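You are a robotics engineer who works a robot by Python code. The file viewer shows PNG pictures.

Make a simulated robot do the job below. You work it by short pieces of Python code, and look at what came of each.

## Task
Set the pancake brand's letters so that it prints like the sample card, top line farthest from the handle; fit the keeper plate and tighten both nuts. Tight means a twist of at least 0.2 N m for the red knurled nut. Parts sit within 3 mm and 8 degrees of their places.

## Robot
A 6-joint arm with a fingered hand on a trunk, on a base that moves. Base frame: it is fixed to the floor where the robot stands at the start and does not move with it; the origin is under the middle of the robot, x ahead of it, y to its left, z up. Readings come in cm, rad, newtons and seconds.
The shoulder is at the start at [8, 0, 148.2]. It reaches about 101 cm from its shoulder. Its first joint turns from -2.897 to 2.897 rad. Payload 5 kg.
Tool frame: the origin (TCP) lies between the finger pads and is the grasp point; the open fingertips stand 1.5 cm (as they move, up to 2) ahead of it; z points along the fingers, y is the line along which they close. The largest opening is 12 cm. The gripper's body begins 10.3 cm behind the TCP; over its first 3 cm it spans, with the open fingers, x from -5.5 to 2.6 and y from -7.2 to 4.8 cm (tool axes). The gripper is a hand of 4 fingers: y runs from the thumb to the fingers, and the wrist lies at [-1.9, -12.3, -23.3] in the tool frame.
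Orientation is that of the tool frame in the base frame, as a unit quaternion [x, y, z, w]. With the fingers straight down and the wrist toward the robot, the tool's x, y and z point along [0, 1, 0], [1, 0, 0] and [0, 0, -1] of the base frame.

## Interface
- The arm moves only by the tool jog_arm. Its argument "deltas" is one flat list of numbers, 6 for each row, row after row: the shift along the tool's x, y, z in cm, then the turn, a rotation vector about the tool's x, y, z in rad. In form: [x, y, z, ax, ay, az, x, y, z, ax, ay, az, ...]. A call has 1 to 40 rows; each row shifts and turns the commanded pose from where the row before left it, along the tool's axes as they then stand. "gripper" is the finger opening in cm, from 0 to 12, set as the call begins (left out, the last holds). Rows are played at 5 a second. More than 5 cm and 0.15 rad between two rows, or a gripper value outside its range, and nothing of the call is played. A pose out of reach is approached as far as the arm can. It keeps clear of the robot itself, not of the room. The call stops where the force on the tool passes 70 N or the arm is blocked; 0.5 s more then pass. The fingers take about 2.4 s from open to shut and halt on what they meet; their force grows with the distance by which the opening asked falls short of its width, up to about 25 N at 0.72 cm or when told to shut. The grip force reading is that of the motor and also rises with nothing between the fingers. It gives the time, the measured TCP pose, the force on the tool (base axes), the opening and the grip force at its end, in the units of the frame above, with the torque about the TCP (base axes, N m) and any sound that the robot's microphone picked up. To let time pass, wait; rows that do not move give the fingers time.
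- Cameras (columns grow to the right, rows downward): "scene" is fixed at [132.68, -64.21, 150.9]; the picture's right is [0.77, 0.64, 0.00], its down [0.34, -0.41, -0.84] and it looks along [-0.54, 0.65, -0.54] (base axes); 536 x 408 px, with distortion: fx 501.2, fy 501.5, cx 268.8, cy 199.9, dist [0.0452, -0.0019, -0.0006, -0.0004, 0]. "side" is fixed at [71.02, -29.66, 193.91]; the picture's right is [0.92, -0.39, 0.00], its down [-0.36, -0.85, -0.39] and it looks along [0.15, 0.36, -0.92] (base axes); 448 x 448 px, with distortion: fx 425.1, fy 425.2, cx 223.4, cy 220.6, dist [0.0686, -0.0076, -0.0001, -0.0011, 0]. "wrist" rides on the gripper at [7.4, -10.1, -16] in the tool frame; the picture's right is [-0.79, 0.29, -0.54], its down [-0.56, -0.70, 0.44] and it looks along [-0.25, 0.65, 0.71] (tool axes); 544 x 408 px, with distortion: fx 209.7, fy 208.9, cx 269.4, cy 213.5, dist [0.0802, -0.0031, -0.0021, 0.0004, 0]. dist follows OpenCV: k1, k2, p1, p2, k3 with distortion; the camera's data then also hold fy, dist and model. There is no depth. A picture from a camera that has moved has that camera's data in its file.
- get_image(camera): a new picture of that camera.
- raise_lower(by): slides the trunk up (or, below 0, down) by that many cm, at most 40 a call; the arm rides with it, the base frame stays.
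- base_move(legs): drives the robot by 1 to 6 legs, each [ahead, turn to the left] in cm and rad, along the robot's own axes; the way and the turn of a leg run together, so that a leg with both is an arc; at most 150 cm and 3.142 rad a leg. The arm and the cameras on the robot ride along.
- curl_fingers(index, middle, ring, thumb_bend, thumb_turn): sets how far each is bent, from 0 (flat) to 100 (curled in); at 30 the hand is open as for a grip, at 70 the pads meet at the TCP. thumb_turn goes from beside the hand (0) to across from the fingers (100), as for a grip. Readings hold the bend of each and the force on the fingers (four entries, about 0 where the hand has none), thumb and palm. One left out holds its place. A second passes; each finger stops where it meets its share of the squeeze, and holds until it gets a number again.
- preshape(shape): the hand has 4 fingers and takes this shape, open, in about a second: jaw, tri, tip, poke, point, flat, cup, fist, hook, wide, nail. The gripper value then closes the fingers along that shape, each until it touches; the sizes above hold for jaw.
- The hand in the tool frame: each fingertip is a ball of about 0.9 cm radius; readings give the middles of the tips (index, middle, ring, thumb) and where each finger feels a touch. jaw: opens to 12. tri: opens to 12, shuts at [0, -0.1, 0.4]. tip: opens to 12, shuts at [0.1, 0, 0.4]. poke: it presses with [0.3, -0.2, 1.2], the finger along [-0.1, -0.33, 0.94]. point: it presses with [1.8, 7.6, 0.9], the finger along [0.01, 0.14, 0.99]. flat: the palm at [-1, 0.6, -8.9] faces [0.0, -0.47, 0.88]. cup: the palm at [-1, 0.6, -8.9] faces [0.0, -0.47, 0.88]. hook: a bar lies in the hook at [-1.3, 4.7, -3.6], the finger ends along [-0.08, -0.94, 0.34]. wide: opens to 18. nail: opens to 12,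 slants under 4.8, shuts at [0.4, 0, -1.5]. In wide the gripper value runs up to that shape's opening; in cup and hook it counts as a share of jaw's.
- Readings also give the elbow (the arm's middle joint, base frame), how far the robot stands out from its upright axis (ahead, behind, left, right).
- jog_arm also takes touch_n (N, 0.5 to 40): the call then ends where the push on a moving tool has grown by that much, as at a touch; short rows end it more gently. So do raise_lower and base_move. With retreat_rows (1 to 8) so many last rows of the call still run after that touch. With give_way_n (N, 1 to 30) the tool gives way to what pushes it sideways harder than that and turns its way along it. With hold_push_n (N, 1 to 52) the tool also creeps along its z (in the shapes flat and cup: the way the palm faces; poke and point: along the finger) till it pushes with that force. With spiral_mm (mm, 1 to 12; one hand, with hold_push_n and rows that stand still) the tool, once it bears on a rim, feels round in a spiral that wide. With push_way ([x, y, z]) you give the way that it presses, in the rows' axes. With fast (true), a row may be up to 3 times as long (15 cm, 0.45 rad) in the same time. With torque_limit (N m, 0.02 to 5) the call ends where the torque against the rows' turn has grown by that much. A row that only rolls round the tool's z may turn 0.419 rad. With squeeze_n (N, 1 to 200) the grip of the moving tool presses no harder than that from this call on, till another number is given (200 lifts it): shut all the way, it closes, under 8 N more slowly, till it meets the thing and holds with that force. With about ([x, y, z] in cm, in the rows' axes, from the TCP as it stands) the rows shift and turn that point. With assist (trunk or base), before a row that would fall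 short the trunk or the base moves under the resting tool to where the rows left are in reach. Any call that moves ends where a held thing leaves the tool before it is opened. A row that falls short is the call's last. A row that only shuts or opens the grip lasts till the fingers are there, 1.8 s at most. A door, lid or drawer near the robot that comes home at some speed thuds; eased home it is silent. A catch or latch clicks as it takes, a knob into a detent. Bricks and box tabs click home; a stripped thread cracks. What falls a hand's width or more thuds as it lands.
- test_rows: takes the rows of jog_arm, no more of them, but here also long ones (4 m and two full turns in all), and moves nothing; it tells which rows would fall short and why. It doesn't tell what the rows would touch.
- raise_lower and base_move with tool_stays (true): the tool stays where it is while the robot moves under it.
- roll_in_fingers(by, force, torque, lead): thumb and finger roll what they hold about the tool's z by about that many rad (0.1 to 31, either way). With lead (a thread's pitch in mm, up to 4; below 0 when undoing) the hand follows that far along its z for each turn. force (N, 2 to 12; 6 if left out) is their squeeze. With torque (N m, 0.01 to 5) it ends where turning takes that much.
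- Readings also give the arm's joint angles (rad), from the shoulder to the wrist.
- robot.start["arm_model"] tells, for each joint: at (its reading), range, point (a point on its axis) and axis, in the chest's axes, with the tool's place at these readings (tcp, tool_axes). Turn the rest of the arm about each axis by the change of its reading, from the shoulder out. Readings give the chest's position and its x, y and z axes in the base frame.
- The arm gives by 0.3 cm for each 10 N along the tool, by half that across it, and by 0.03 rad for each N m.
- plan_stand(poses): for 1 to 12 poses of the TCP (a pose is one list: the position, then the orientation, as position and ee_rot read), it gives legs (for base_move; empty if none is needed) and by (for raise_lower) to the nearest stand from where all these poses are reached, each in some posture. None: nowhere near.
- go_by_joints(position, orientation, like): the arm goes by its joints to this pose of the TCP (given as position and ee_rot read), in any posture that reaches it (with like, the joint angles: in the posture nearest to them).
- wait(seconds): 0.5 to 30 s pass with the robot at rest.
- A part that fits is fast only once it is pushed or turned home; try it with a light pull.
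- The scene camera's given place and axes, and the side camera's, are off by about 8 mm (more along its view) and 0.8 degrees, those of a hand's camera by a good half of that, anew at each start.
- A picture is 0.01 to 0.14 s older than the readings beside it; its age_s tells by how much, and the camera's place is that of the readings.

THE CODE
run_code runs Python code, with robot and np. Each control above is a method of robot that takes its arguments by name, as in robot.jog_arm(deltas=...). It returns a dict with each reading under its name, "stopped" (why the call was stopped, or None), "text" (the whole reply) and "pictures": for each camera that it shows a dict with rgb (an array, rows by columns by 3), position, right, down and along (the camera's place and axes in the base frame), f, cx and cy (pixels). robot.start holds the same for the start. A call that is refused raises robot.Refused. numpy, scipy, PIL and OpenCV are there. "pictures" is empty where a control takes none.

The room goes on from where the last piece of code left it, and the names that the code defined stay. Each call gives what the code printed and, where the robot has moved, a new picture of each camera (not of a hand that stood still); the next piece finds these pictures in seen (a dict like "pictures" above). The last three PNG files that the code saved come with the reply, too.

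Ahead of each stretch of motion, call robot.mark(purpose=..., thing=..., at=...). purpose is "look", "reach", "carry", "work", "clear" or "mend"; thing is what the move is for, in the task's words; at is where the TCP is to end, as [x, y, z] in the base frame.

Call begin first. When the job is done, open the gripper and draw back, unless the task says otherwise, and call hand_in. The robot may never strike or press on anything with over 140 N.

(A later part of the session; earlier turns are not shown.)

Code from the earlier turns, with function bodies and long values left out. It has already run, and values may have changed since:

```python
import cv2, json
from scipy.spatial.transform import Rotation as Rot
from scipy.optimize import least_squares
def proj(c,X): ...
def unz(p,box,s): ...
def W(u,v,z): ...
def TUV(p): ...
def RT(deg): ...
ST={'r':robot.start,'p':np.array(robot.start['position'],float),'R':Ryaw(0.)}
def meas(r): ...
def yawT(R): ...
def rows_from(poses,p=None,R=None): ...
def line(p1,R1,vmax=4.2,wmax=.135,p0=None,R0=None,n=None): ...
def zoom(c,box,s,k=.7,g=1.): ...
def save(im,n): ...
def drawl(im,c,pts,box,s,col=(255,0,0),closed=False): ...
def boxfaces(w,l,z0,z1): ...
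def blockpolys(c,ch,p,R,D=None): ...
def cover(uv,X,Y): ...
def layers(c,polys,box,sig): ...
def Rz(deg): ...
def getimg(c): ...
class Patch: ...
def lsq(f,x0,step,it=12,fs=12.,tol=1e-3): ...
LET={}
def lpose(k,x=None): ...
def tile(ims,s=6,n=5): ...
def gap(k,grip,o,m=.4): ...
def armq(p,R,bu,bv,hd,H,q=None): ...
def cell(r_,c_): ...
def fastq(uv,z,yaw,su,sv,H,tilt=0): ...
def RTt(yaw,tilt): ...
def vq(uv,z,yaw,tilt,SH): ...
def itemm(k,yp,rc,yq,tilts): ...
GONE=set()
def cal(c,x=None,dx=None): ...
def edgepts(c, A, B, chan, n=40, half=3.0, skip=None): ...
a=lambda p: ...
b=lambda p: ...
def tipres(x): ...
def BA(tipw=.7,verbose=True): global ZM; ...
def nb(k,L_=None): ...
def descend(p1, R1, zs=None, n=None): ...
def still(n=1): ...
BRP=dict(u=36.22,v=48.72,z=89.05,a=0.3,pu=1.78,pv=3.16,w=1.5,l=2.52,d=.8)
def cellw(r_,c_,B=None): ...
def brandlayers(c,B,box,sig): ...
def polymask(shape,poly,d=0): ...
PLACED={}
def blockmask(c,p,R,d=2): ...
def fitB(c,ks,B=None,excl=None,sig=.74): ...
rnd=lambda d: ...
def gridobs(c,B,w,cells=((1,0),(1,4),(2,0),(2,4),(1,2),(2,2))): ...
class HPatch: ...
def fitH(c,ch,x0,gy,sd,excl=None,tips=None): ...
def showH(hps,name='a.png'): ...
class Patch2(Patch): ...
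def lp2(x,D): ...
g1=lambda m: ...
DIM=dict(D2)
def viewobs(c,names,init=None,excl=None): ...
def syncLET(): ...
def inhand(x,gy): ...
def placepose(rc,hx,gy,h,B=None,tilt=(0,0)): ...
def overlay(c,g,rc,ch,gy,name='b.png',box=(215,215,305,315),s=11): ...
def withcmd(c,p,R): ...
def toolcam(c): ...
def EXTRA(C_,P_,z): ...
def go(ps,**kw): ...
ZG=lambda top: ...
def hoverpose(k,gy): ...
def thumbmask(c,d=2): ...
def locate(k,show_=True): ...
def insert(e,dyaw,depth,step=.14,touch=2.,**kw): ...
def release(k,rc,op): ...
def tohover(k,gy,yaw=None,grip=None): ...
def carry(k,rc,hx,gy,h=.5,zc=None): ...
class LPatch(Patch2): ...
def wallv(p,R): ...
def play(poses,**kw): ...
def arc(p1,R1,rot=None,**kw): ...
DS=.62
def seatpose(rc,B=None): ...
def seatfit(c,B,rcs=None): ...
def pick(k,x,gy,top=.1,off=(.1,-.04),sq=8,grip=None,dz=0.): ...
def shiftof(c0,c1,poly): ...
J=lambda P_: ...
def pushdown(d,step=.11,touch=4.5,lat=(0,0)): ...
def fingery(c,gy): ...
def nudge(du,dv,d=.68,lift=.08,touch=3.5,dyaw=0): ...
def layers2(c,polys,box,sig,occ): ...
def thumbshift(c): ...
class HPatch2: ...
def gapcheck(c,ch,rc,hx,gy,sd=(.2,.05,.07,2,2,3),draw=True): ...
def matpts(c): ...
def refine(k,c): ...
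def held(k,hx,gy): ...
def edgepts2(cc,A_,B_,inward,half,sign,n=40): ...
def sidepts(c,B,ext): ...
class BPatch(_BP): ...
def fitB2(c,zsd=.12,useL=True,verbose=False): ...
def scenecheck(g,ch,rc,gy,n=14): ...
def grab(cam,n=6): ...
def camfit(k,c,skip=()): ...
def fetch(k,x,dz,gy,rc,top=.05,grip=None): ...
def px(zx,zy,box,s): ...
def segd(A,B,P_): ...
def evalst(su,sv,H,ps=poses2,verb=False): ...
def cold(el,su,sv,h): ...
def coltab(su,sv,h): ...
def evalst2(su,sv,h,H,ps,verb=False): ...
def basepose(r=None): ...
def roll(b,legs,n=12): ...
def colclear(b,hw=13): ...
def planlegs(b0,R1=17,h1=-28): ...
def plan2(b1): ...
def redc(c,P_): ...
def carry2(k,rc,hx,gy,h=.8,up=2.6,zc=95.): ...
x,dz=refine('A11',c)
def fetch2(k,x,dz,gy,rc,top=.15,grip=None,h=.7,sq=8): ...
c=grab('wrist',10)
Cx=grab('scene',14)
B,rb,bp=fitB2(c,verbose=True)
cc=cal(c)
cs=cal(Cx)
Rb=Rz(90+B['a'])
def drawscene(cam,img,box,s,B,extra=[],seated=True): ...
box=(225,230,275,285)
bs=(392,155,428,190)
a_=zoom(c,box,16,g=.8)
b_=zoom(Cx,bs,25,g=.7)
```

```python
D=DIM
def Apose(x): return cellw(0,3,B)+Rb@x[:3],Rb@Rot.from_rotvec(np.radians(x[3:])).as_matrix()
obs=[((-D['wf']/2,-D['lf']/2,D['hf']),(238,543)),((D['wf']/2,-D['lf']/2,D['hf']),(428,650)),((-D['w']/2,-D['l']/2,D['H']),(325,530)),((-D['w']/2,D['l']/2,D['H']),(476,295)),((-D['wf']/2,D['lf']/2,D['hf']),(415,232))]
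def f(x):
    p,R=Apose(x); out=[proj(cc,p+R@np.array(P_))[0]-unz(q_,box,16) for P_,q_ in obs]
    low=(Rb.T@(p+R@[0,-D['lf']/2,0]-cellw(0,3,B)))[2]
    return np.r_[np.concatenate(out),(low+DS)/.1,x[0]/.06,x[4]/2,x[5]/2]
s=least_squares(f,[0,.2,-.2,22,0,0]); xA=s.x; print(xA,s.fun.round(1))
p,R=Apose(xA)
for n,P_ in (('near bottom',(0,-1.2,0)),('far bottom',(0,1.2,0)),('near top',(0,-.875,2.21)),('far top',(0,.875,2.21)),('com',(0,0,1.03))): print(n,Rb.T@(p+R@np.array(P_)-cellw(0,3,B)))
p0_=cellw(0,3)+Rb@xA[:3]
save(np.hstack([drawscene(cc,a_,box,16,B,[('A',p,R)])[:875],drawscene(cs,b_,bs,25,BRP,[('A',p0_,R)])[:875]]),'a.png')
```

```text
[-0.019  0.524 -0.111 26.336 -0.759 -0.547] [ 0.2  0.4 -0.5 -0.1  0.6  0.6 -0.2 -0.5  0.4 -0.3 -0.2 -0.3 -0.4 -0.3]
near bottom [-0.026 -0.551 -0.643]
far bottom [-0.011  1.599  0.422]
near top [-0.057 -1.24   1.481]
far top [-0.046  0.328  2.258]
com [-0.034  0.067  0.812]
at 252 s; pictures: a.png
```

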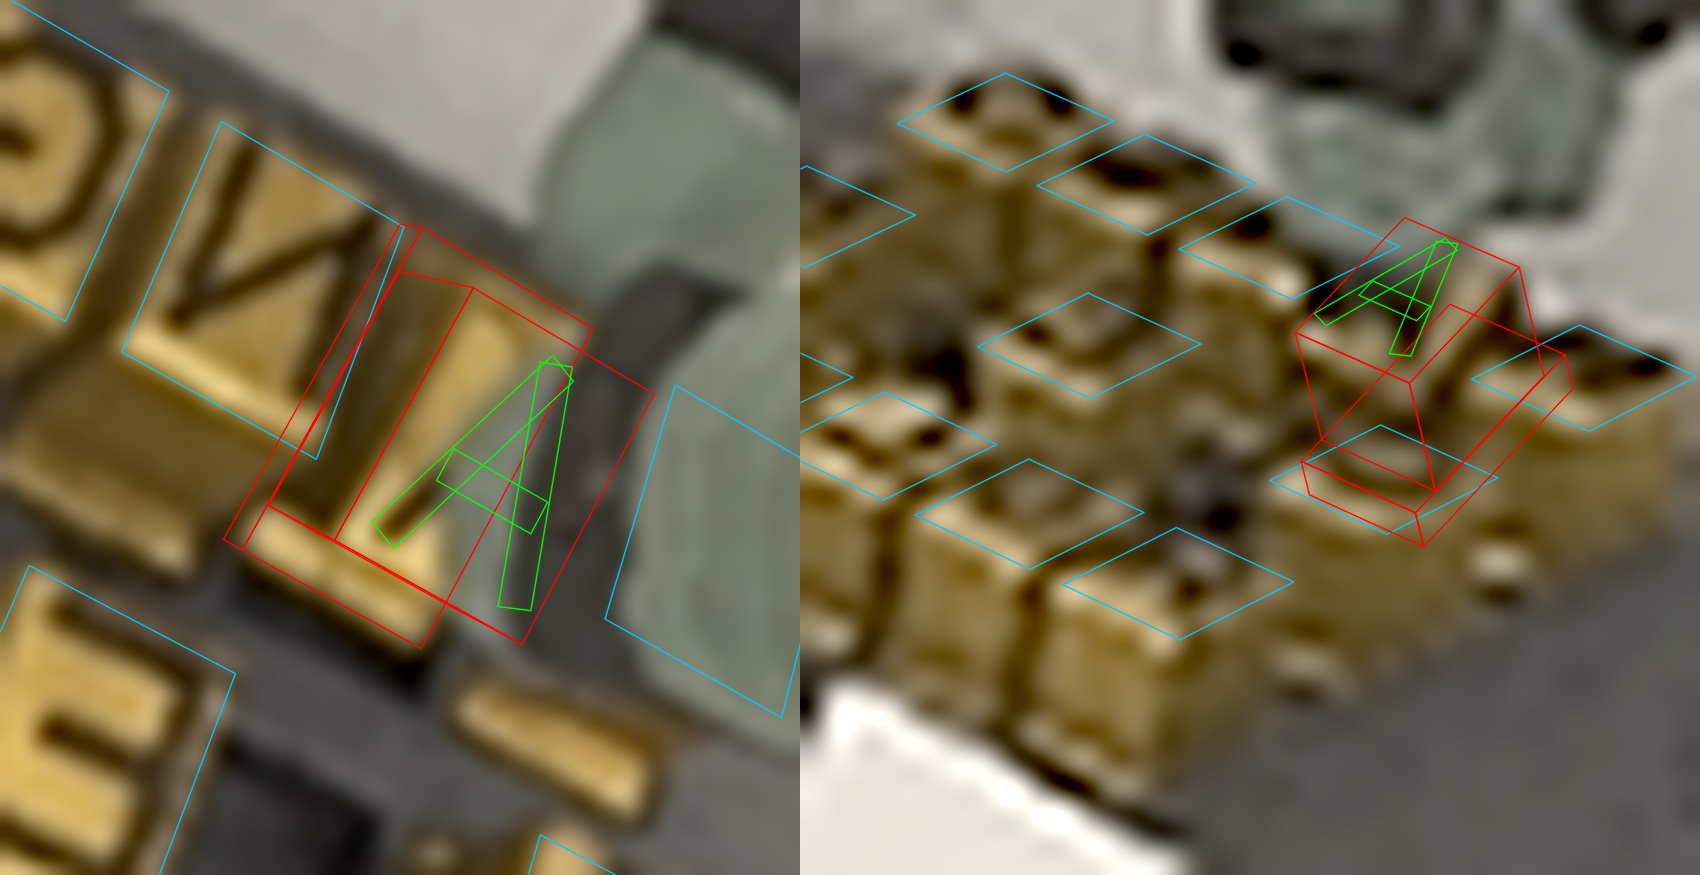

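```python
Rb=Rz(90+B['a']); R1=RT(90+B['a']); c03=cellw(0,3,B)
pa=c03+Rb@[0,.08,1.45]-R1@[.08,0,0]
robot.mark(purpose='mend',thing='letter A',at=pa.tolist())
p0=ST['p'].copy()
ps=[(p0+[0,0,.1],ST['R']),(np.r_[(p0[:2]+pa[:2])/2,p0[2]+.1],R1),(np.r_[pa[:2],p0[2]],R1)]+[(np.r_[pa[:2],p0[2]+(pa[2]-p0[2])*t],R1) for t in(.15,.4,.65,.85,1)]
r=play(ps,gripper=3.5,touch_n=3.5); print(r['stopped'],r['opening'],r['fingertips'],r['finger forces'],r.get('touch'),r['ft_force'],TUV(meas(r)[0])-TUV(ST['p']))
c=grab('wrist',6); Cx=grab('scene',8)
save(np.hstack([zoom(c,(205,215,305,315),9,g=.8),cv2.resize(zoom(Cx,(378,140,438,200),15,g=.8),(900,900))]),'a.png')
```

```text
None 3.24 [[0.16, 2.75, 0.49], [-1.12, -0.5, -5.55], [-3.35, -0.86, -6.59], [0.01, -2.85, 0.38]] [0.0, 0.0, 0.0, 0.0, 0.0, 0.0] None [-0.3, 0.6, -0.6] [-0.107  0.033 -0.1  ]
at 254 s; pictures: scene, wrist, side, a.png
```

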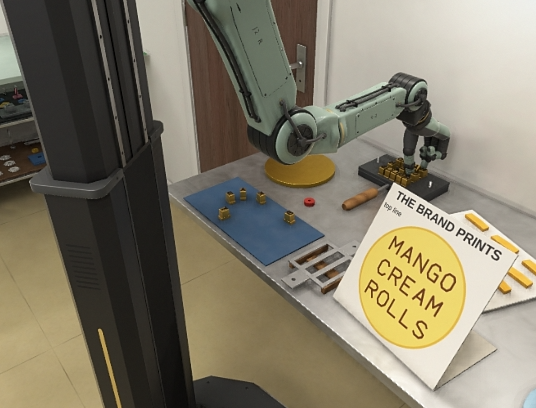

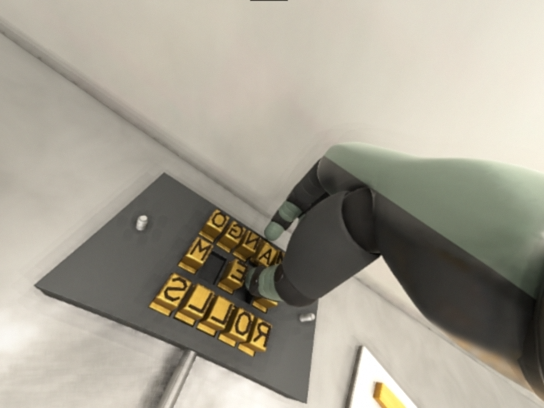

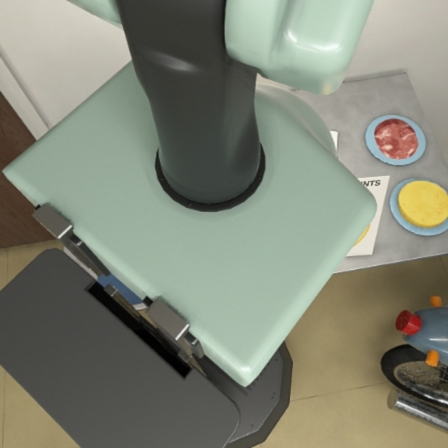

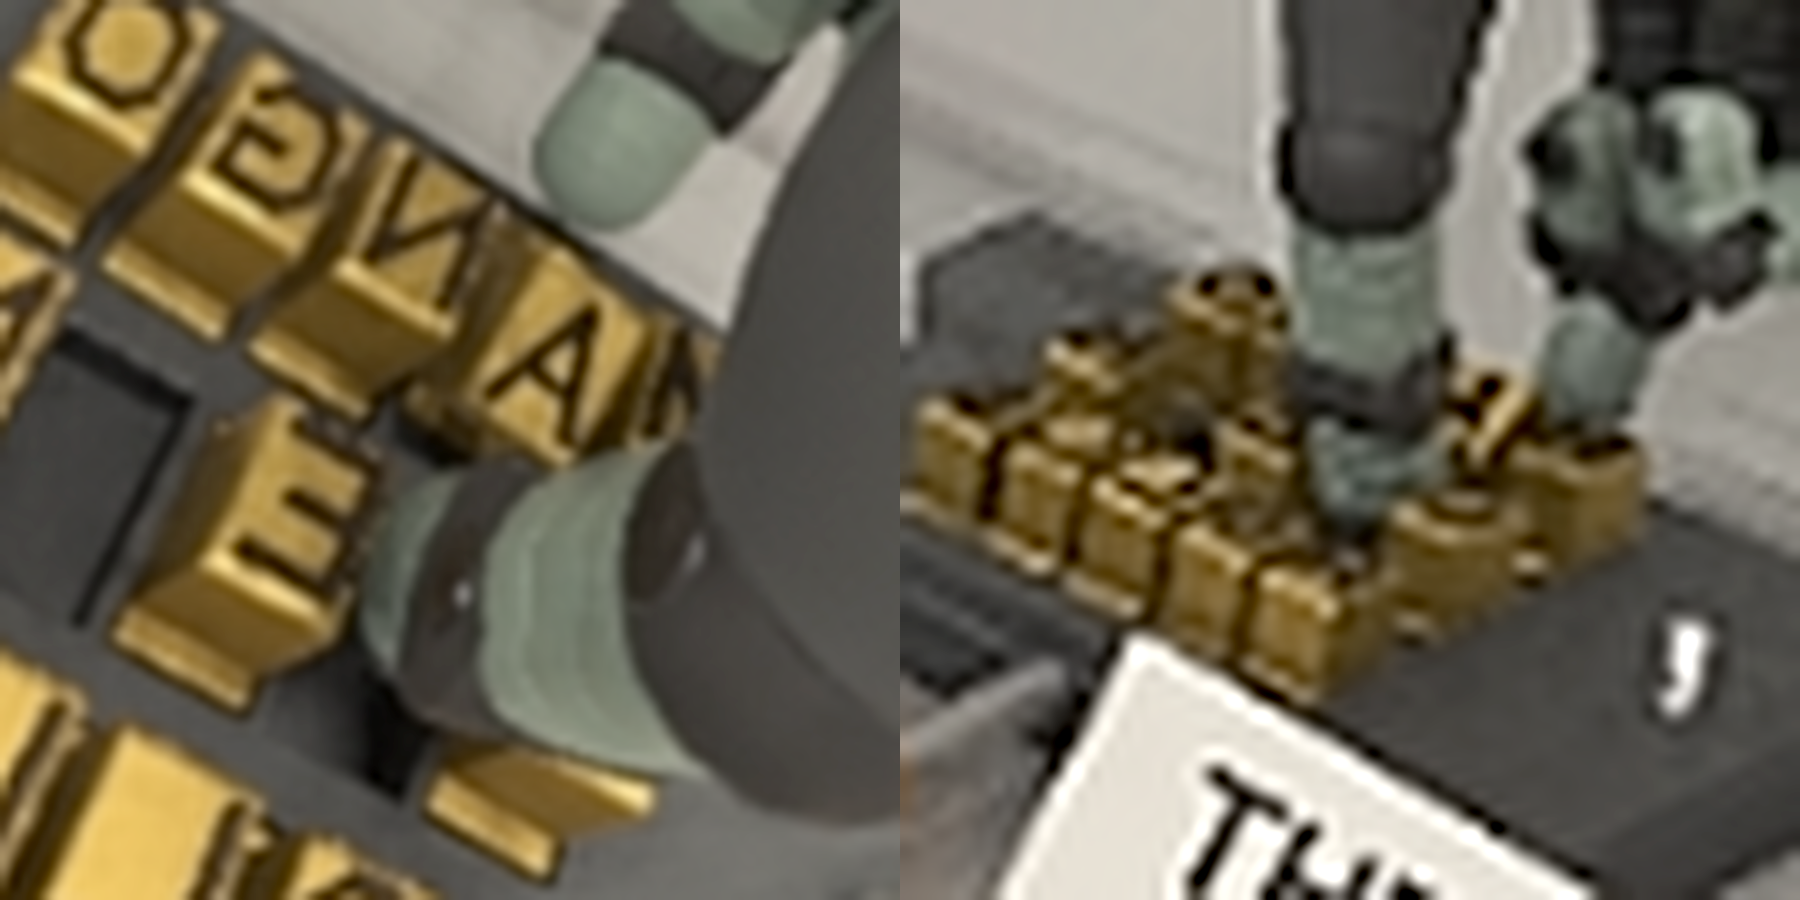

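```python
p0=ST['p'].copy(); pe=p0+Rb@[0,-1.2,0]
robot.mark(purpose='mend',thing='letter A',at=pe.tolist())
r=play([(p0+(pe-p0)*t,ST['R']) for t in(.25,.42,.57,.7,.82,.92,1)],touch_n=4); print(r['stopped'],r['opening'],r['fingertips'],r['finger forces'],r.get('touch'),r['ft_force'],r.get('sound'),TUV(meas(r)[0])-TUV(ST['p']))
c=grab('wrist',6); Cx=grab('scene',8)
save(np.hstack([zoom(c,(205,205,305,305),9,g=.8),cv2.resize(zoom(Cx,(378,140,438,200),15,g=.8),(900,900))]),'a.png')
```

```text
None 3.67 [[0.02, 2.65, 0.54], [-1.12, -0.5, -5.55], [-3.35, -0.86, -6.59], [0.01, -2.85, 0.38]] [1.9, 0.0, 0.0, 0.0, 0.1, 0.1] [[0.04, 2.05, 0.93], None, None, None] [0.4, 1.7, 0.9] None [-0.133  0.061 -0.08 ]
at 256 s; pictures: scene, wrist, side, a.png
```

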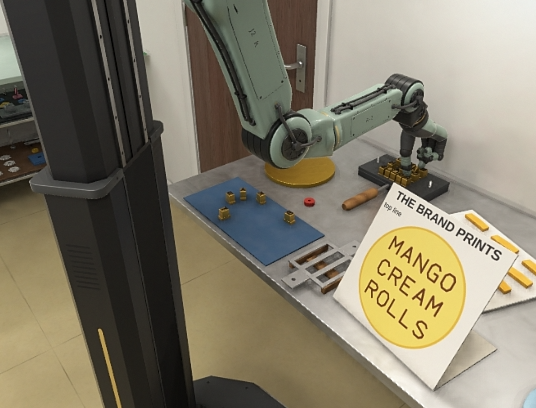

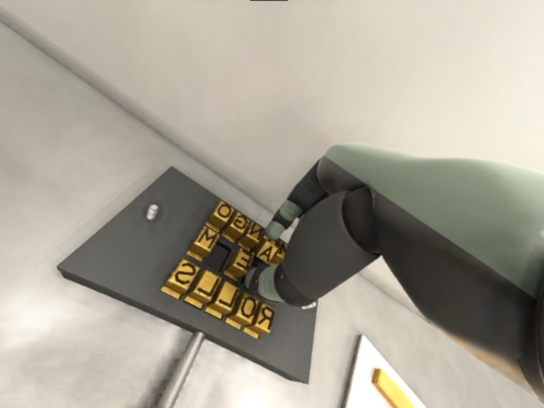

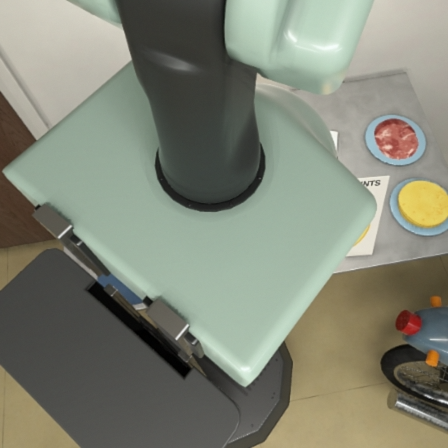

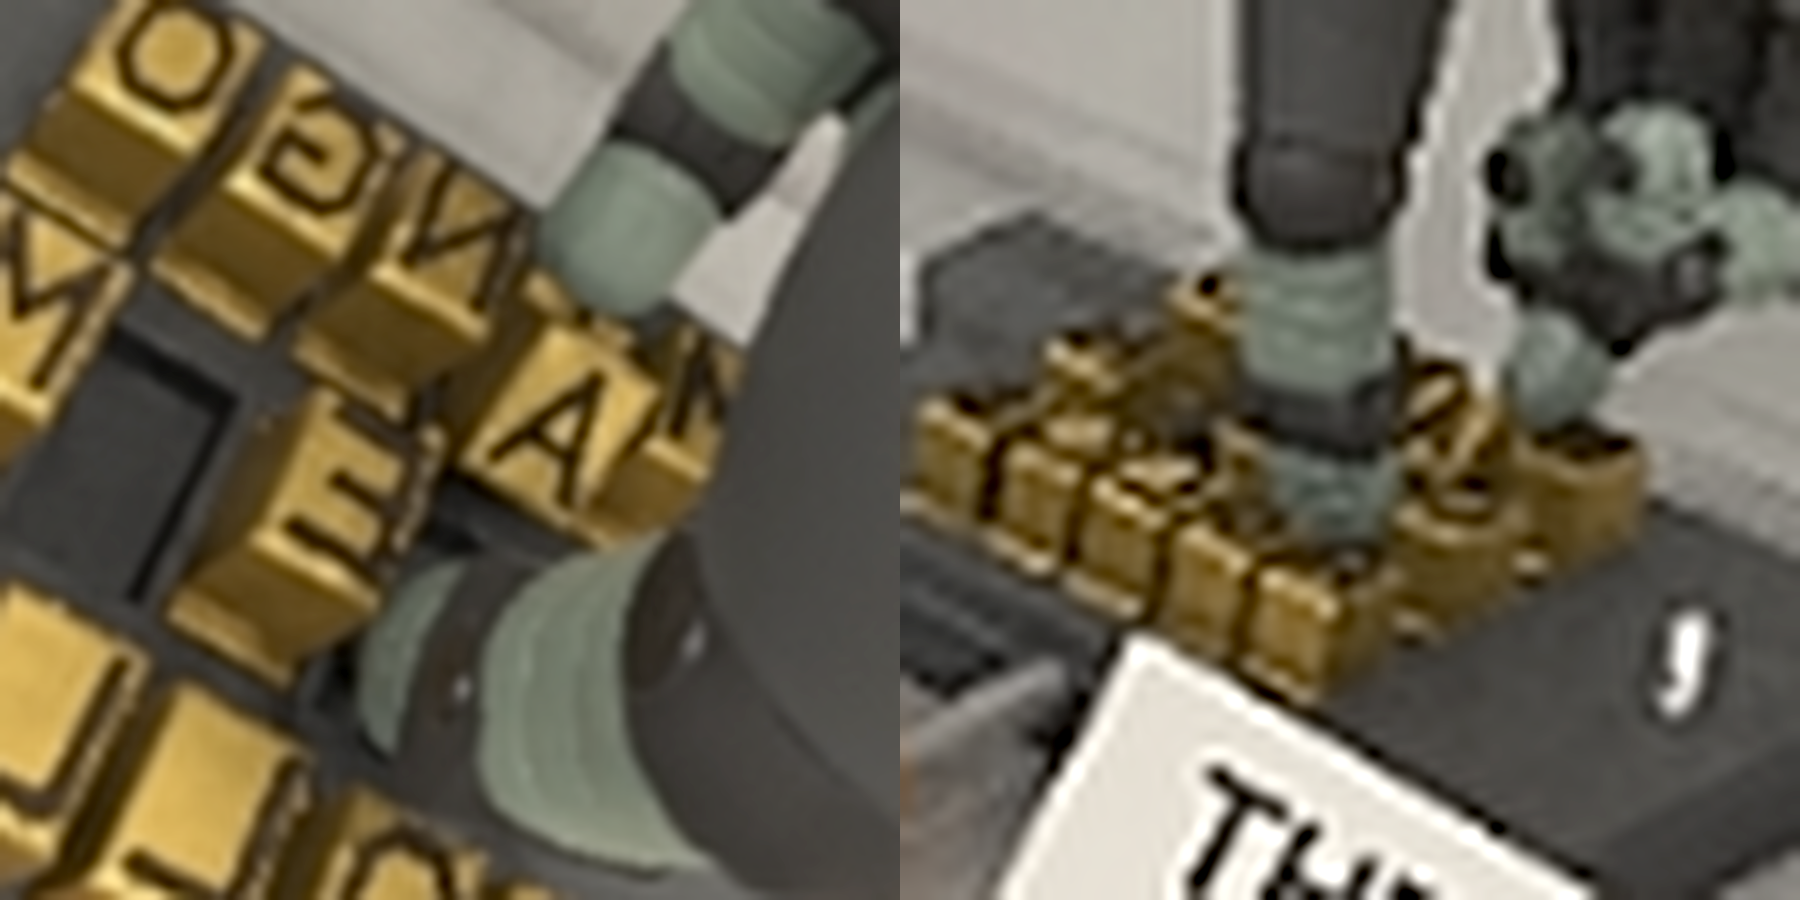

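```python
p0=ST['p'].copy(); pe=p0+Rb@[0,.55,-.04]
robot.mark(purpose='mend',thing='letter A',at=pe.tolist())
r=play([(p0+(pe-p0)*t,ST['R']) for t in(.35,.7,1)]); print(r['stopped'],r['opening'],r['fingertips'],r['finger forces'],r.get('touch'),r['ft_force'],r.get('sound'),TUV(meas(r)[0])-TUV(ST['p']))
c=grab('wrist',6); Cx=grab('scene',8)
save(np.hstack([zoom(c,(205,205,305,305),9,g=.8),cv2.resize(zoom(Cx,(378,140,438,200),15,g=.8),(900,900))]),'a.png')
```

```text
None 3.4 [[-0.03, 2.55, 0.4], [-1.12, -0.5, -5.55], [-3.35, -0.86, -6.59], [0.01, -2.85, 0.38]] [0.3, 0.1, 0.0, 0.1, 0.1, 0.0] [[0.07, 1.74, 0.84], None, None, None] [0.3, -0.4, 0.2] None [ 0.011 -0.058 -0.09 ]
at 257 s; pictures: scene, wrist, side, a.png
```

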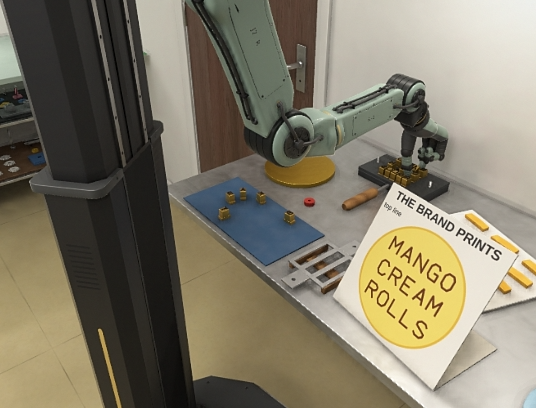

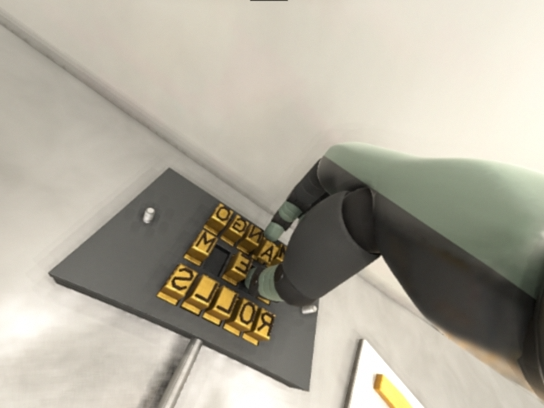

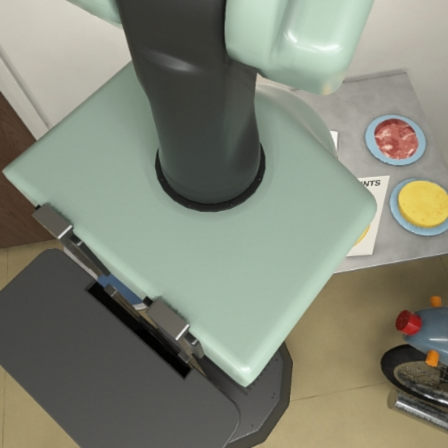

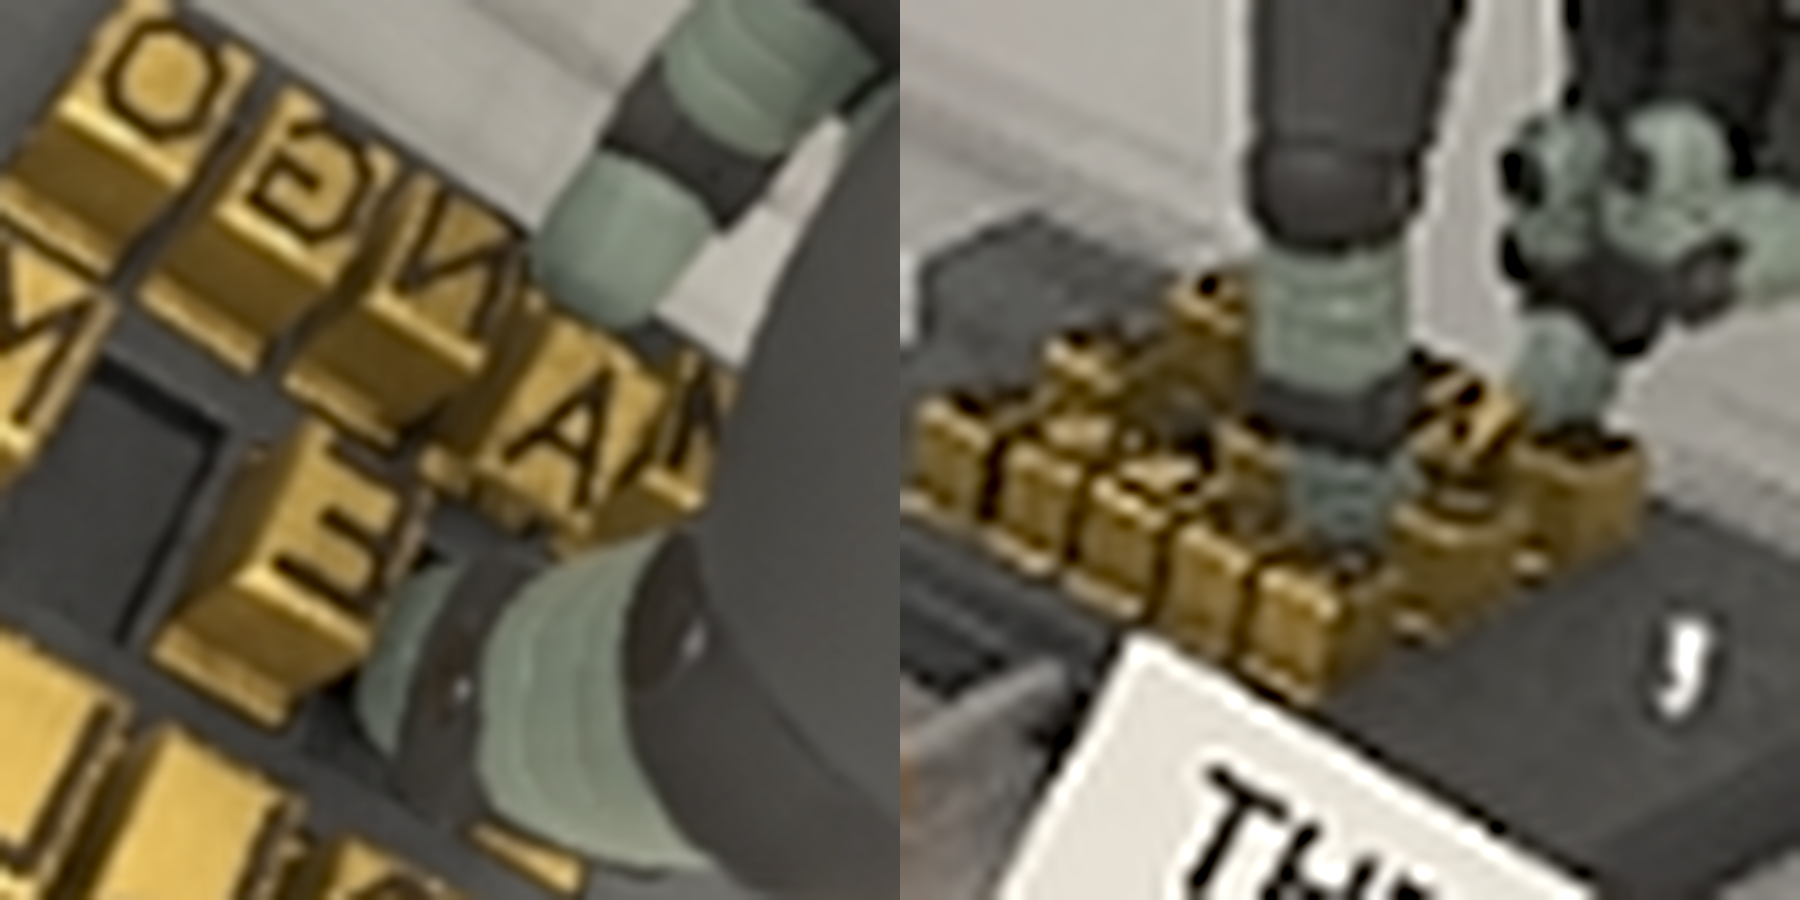

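```python
p0=ST['p'].copy(); pe=p0+Rb@[0,.42,0]
robot.mark(purpose='mend',thing='letter A',at=pe.tolist())
r=play([(p0+(pe-p0)*t,ST['R']) for t in(.5,1)]); print(r['stopped'],r['opening'],r['fingertips'],r['finger forces'],r.get('touch'),r['ft_force'],r.get('sound'),TUV(meas(r)[0])-TUV(ST['p']))
c=grab('wrist',6); Cx=grab('scene',8)
Bn,rb,bp=fitB2(c); cc=cal(c); print({k:round(Bn[k],3) for k in 'uvza'})
bx=(235,225,295,285); im=zoom(c,bx,15,g=.8)
save(np.hstack([im,drawscene(cc,im,bx,15,Bn,[('A',cellw(0,3,Bn)-[0,0,DS],Rz(90+Bn['a']))])]),'a.png')
```

```text
None 3.45 [[0.13, 2.62, 0.45], [-1.12, -0.5, -5.55], [-3.35, -0.86, -6.59], [0.01, -2.85, 0.38]] [0.0, 0.0, 0.0, 0.0, 0.0, 0.0] None [-0.9, -0.2, 0.2] None [-0.065  0.067 -0.13 ]
{'u': np.float64(36.505), 'v': np.float64(49.281), 'z': np.float64(88.919), 'a': np.float64(0.321)}
at 258 s; pictures: scene, wrist, side, a.png
```

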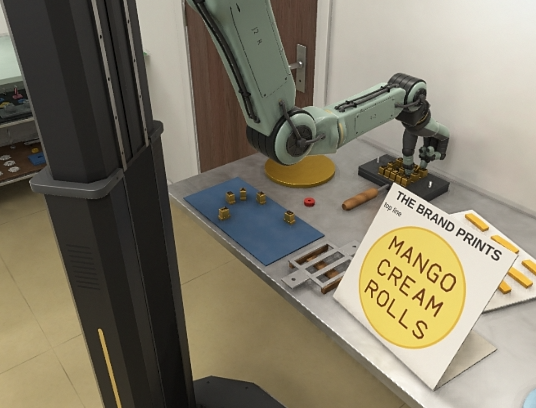

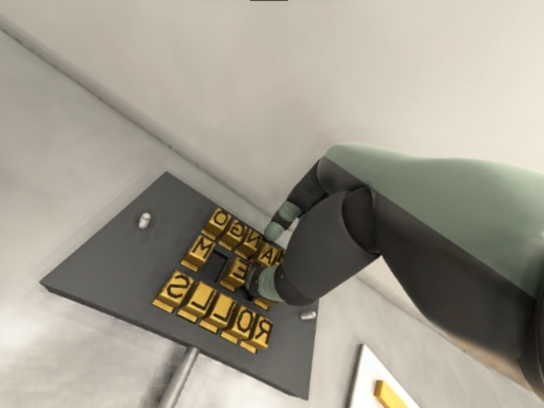

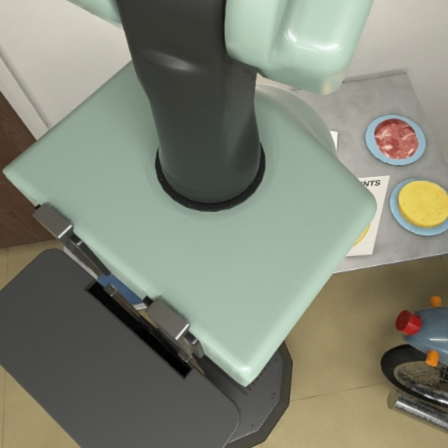

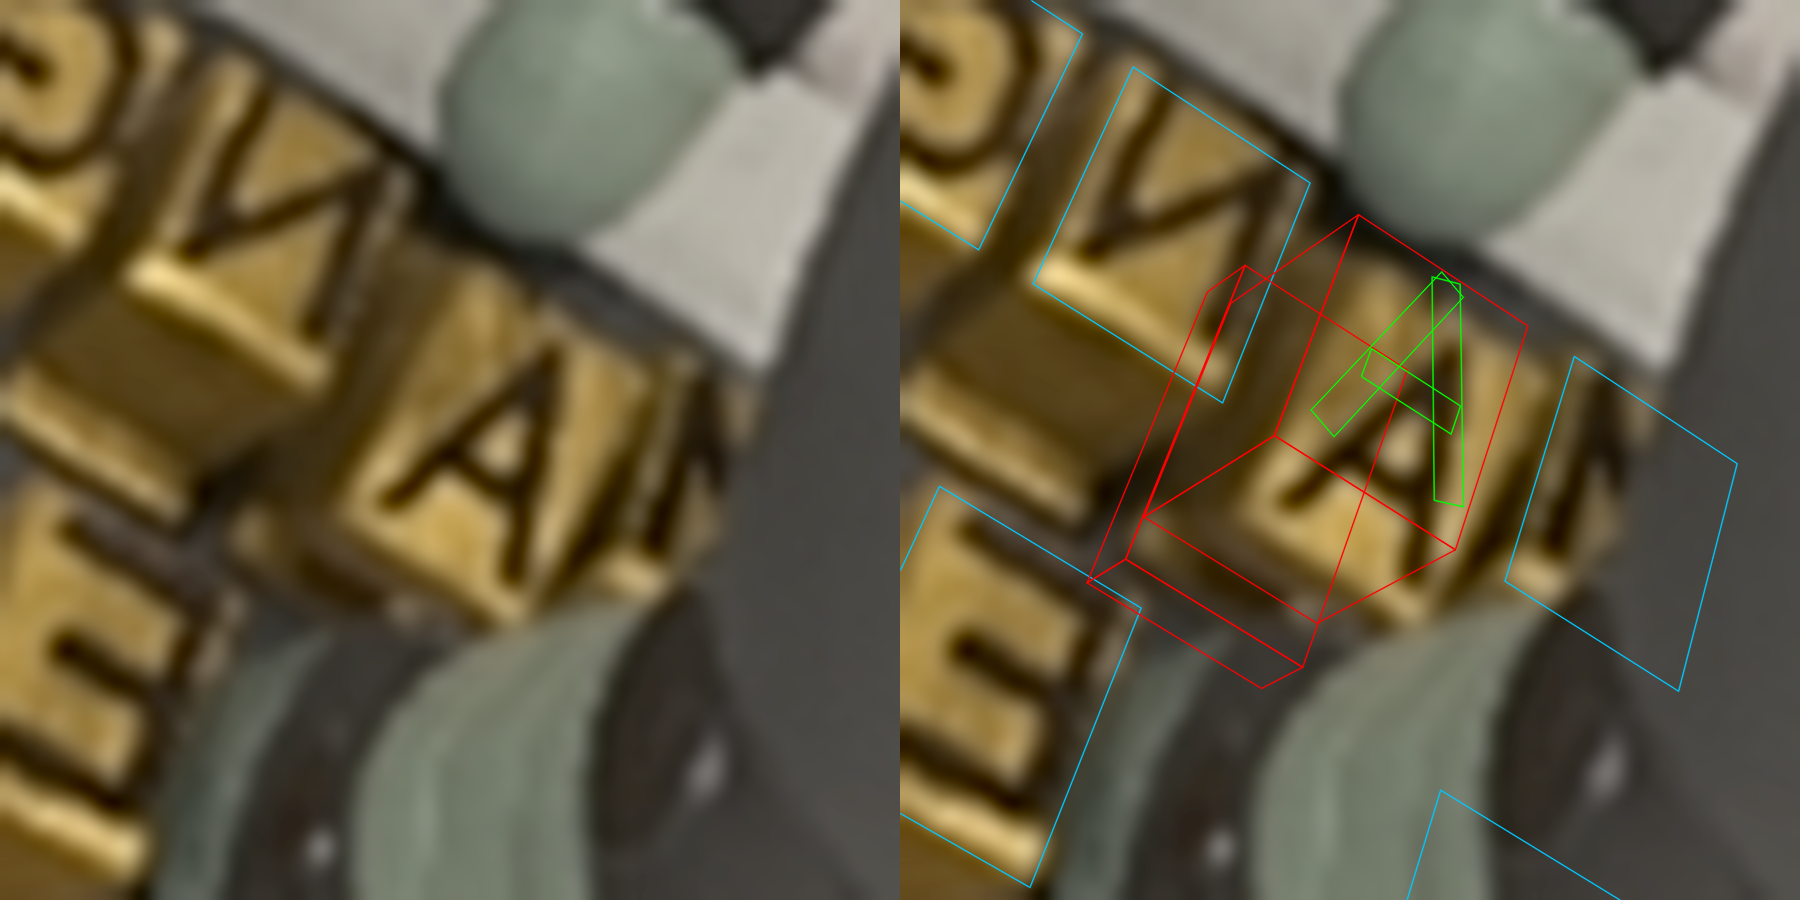

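```python
rel=Rz(90+Bn['a']).T@(ST['p']-cellw(0,3,Bn)); print(rel)
zb=rel[2]-.47-.06; yb=1.13+np.sqrt(.8**2-(zb-.52)**2)-.13; dv=yb-2.63-rel[1]-.06; print('ball z',zb,'target yb',yb,'dv',dv)
p0=ST['p'].copy(); pe=p0+Rb@[0,dv,-.06]
robot.mark(purpose='mend',thing='letter A',at=pe.tolist())
r=play([(p0+Rb@[0,dv*.5,.05],ST['R']),(p0+Rb@[0,dv*.8,.02],ST['R']),(pe,ST['R'])]); print(r['stopped'],r['fingertips'][0],r['finger forces'],r.get('touch'),r['ft_force'],r.get('sound'))
c=grab('wrist',6)
Bn,rb,bp=fitB2(c); cc=cal(c); print({k:round(Bn[k],3) for k in 'uvza'},Rz(90+Bn['a']).T@(ST['p']-cellw(0,3,Bn)))
bx=(235,220,295,280); im=zoom(c,bx,15,g=.8)
save(np.hstack([im,drawscene(cc,im,bx,15,Bn,[('A',cellw(0,3,Bn)-[0,0,DS],Rz(90+Bn['a']))])]),'a.png')
```

```text
[ 0.02  -0.149  1.431]
ball z 0.9008653632741084 target yb 1.7035208419500316 dv -0.8377354938061978
None [0.13, 2.72, 0.52] [0.6, 0.0, 0.0, 0.1, 0.0, 0.1] [[0.16, 2.02, 0.88], None, None, None] [0.3, 0.9, 0.0] None
{'u': np.float64(36.483), 'v': np.float64(49.233), 'z': np.float64(88.834), 'a': np.float64(0.319)} [ 0.045 -0.939  1.456]
at 259 s; pictures: scene, wrist, side, a.png
```

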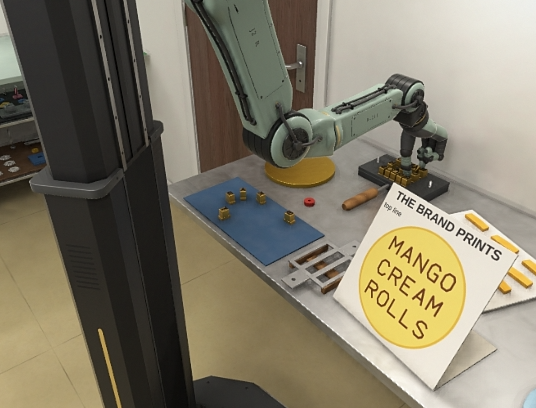

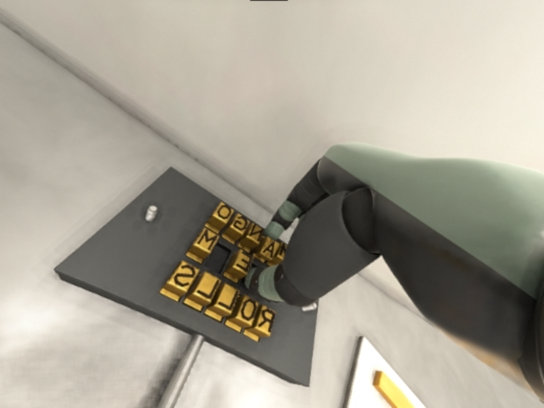

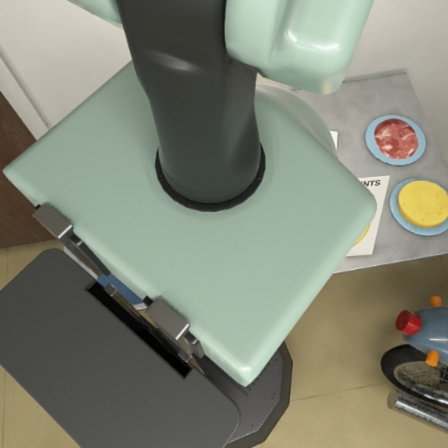

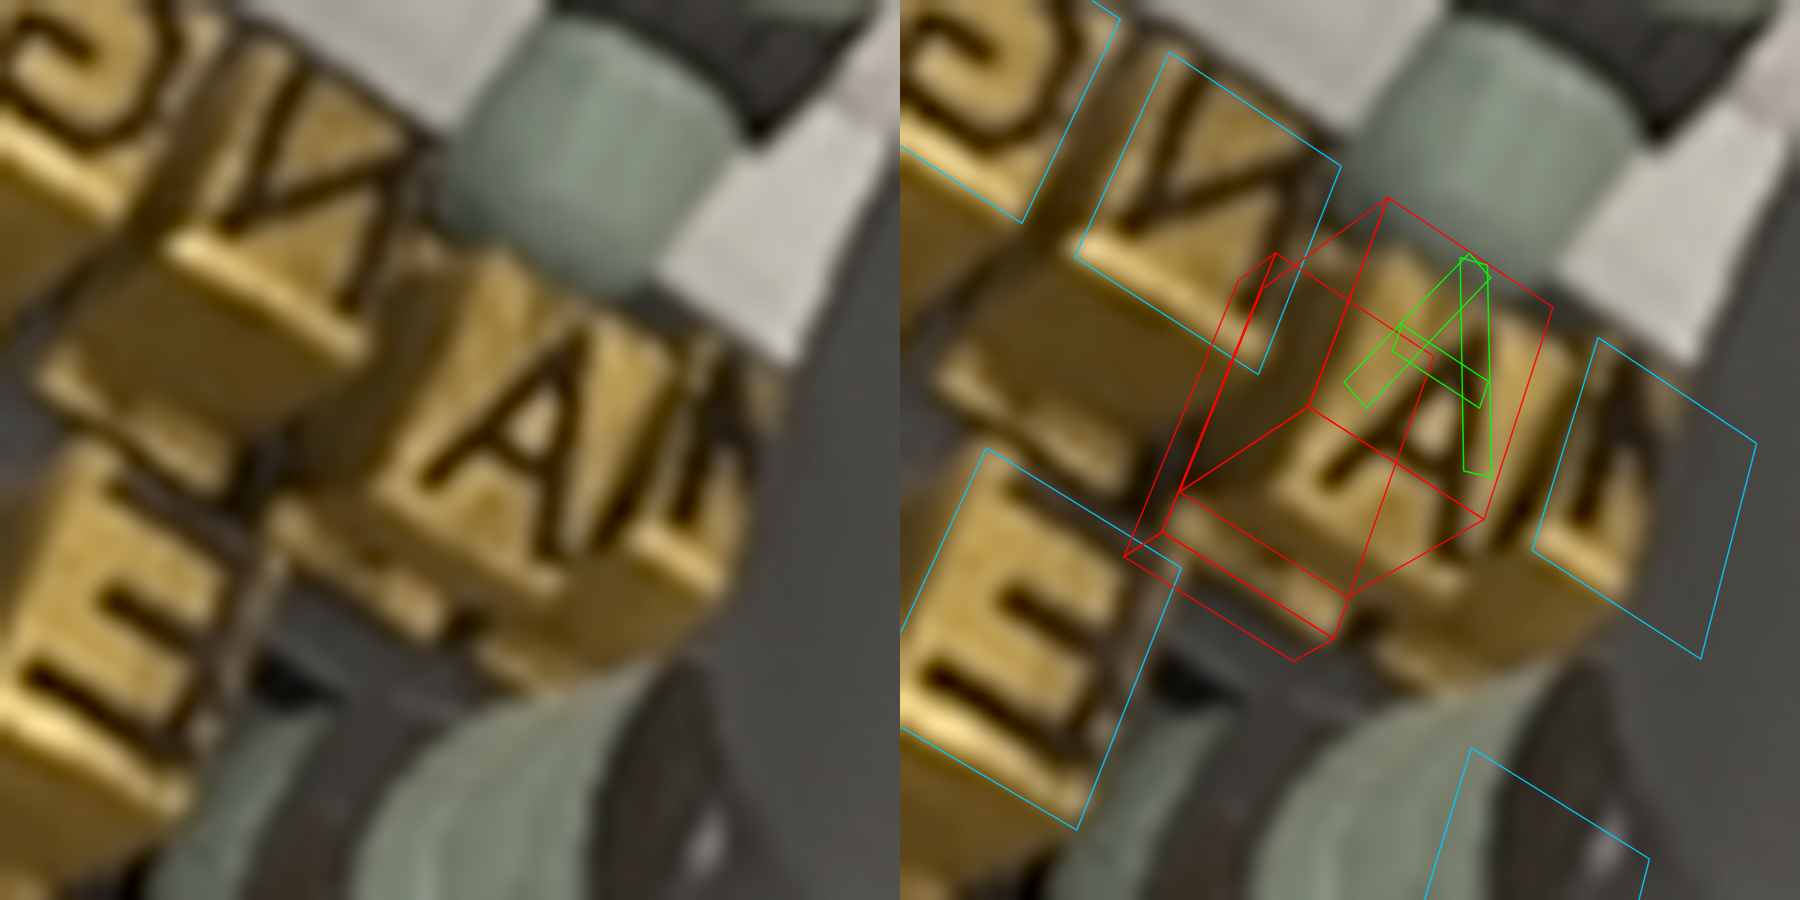

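```python
p0=ST['p'].copy(); pe=p0+Rb@[0,.7,-.12]
robot.mark(purpose='mend',thing='letter A',at=pe.tolist())
r=play([(p0+Rb@[0,.0,-.14],ST['R']),(p0+Rb@[0,.15,-.2],ST['R']),(p0+Rb@[0,.4,-.18],ST['R']),(pe,ST['R'])],touch_n=4); print(r['stopped'],r['fingertips'][0],r['finger forces'],r.get('touch'),r['ft_force'],r.get('sound'))
c=grab('wrist',6)
Bn,rb,bp=fitB2(c); cc=cal(c); print({k:round(Bn[k],3) for k in 'uvza'},Rz(90+Bn['a']).T@(ST['p']-cellw(0,3,Bn)))
bx=(235,225,295,285); im=zoom(c,bx,15,g=.8)
save(np.hstack([im,drawscene(cc,im,bx,15,Bn,[('A',cellw(0,3,Bn)-[0,0,DS],Rz(90+Bn['a']))])]),'a.png')
```

```text
None [0.09, 2.44, 0.44] [1.6, 0.1, 0.0, 0.0, 0.0, 0.0] [[0.4, 2.73, 1.51], None, None, None] [0.7, -1.4, 2.1] None
{'u': np.float64(36.465), 'v': np.float64(49.385), 'z': np.float64(88.847), 'a': np.float64(0.279)} [ 0.058 -0.389  1.323]
at 260 s; pictures: scene, wrist, side, a.png
```

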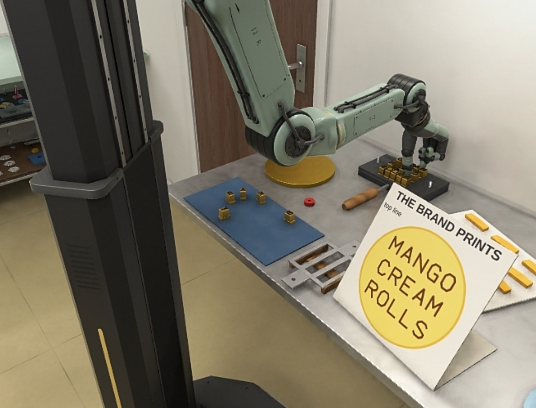

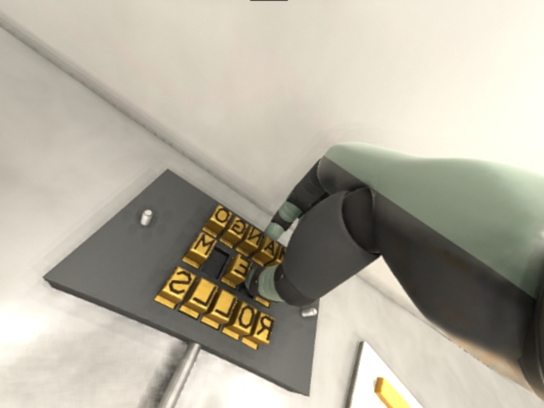

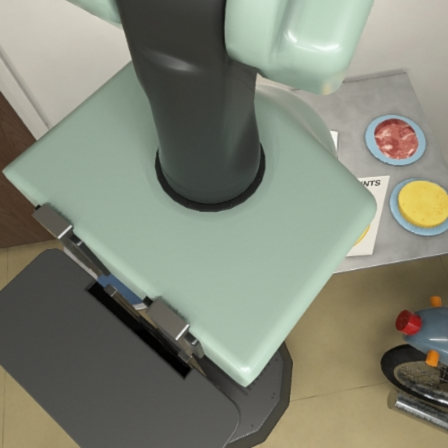

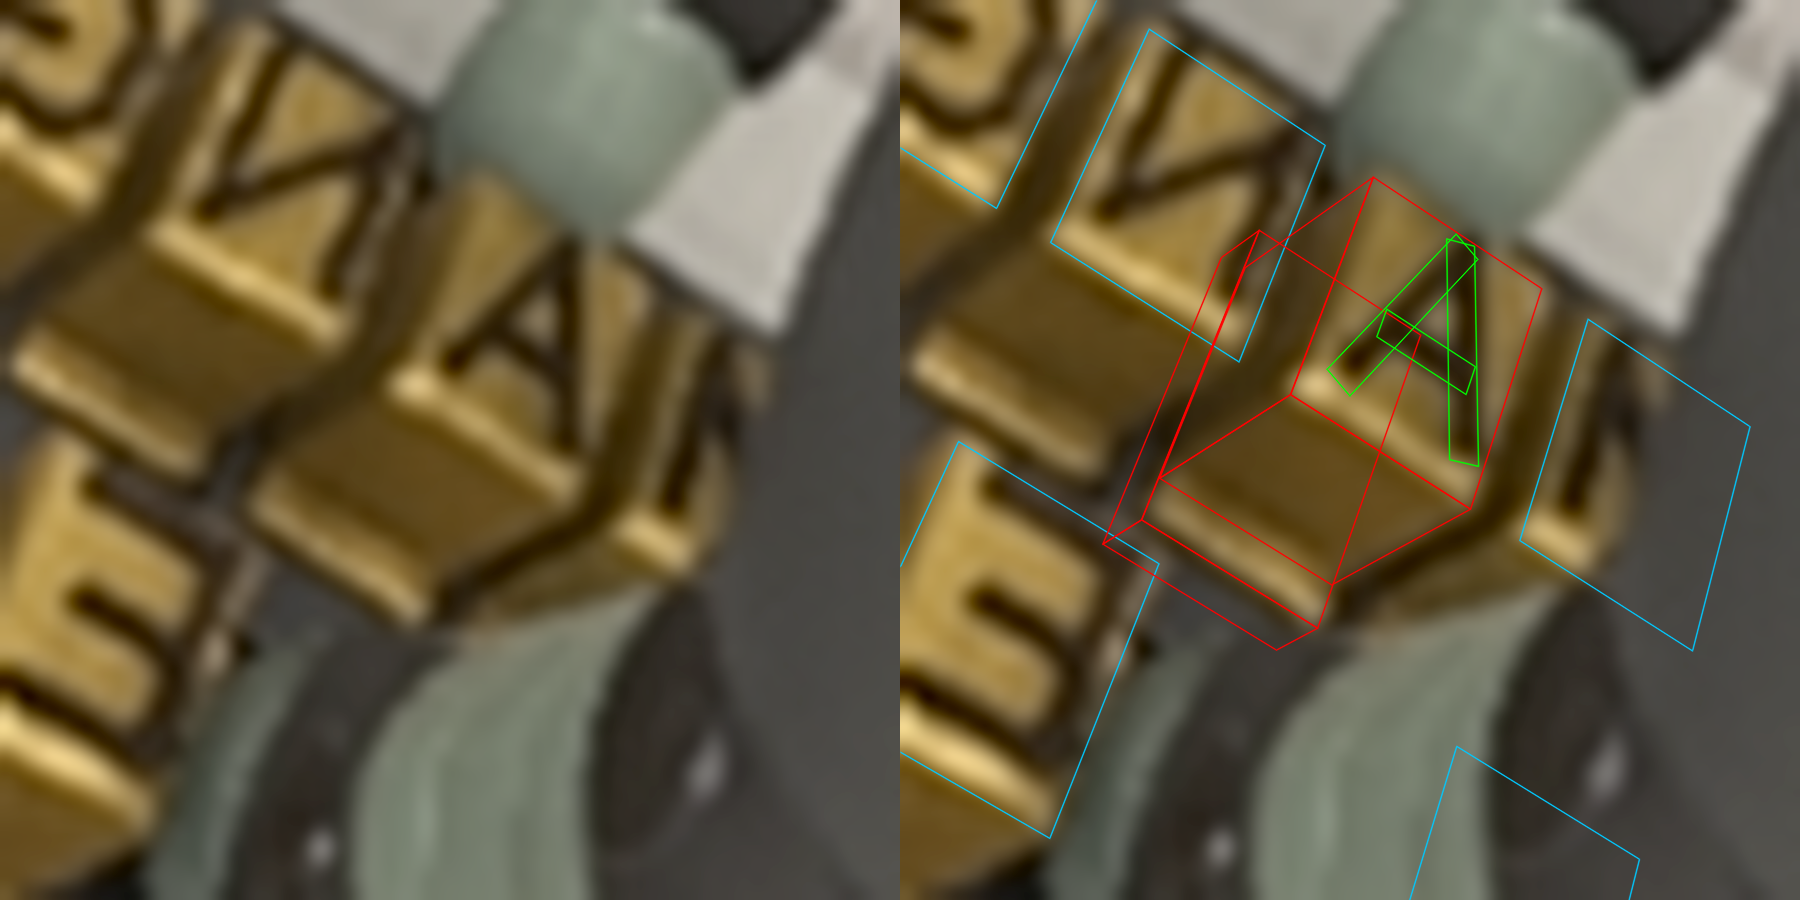

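```python
PLACED[(0,3)]='A'
def tohover2(k,gy,up=2.2,grip=None):
    p1,R1=hoverpose(k,gy); robot.mark(purpose='reach',thing='letter '+k[0],at=W(*LET[k][:2],ZG(.1)).tolist())
    y0=(yawT(ST['R'])+120)%360-120; y1=(yawT(R1)+120)%360-120
    kw={} if grip is None else dict(gripper=grip)
    r=go(arc(p1,R1,up=up,down=0,zc=94.5,rot=np.array([0,0,np.radians(y1-y0)])),**kw); print(r['stopped'],r['opening'],r['joint angles'],(TUV(meas(r)[0])-TUV(ST['p'])).round(2)); return locate(k)
x,rms,c=tohover2('A5',0); x,dz=refine('A5',c); print(x,dz,LET['A5'])
```

```text
None 3.58 [-1.532, -0.471, 0.0, 2.162, 0.187, -1.072, -0.307] [-0.12 -0.05  0.  ]
A5 [ 17.628  12.993 144.723] shift [0.07 0.01 0.62] rms 6.8
['R4', 'T'] [] dz 0.054 res 0.02 direct [ 17.64   12.961 144.723] 7 from map [ 17.659  12.951 144.179]
[ 17.649  12.956 144.451] 0.053606318425306734 [ 17.562  12.98  144.1  ]
at 264 s; pictures: scene, wrist, side, a.png
```

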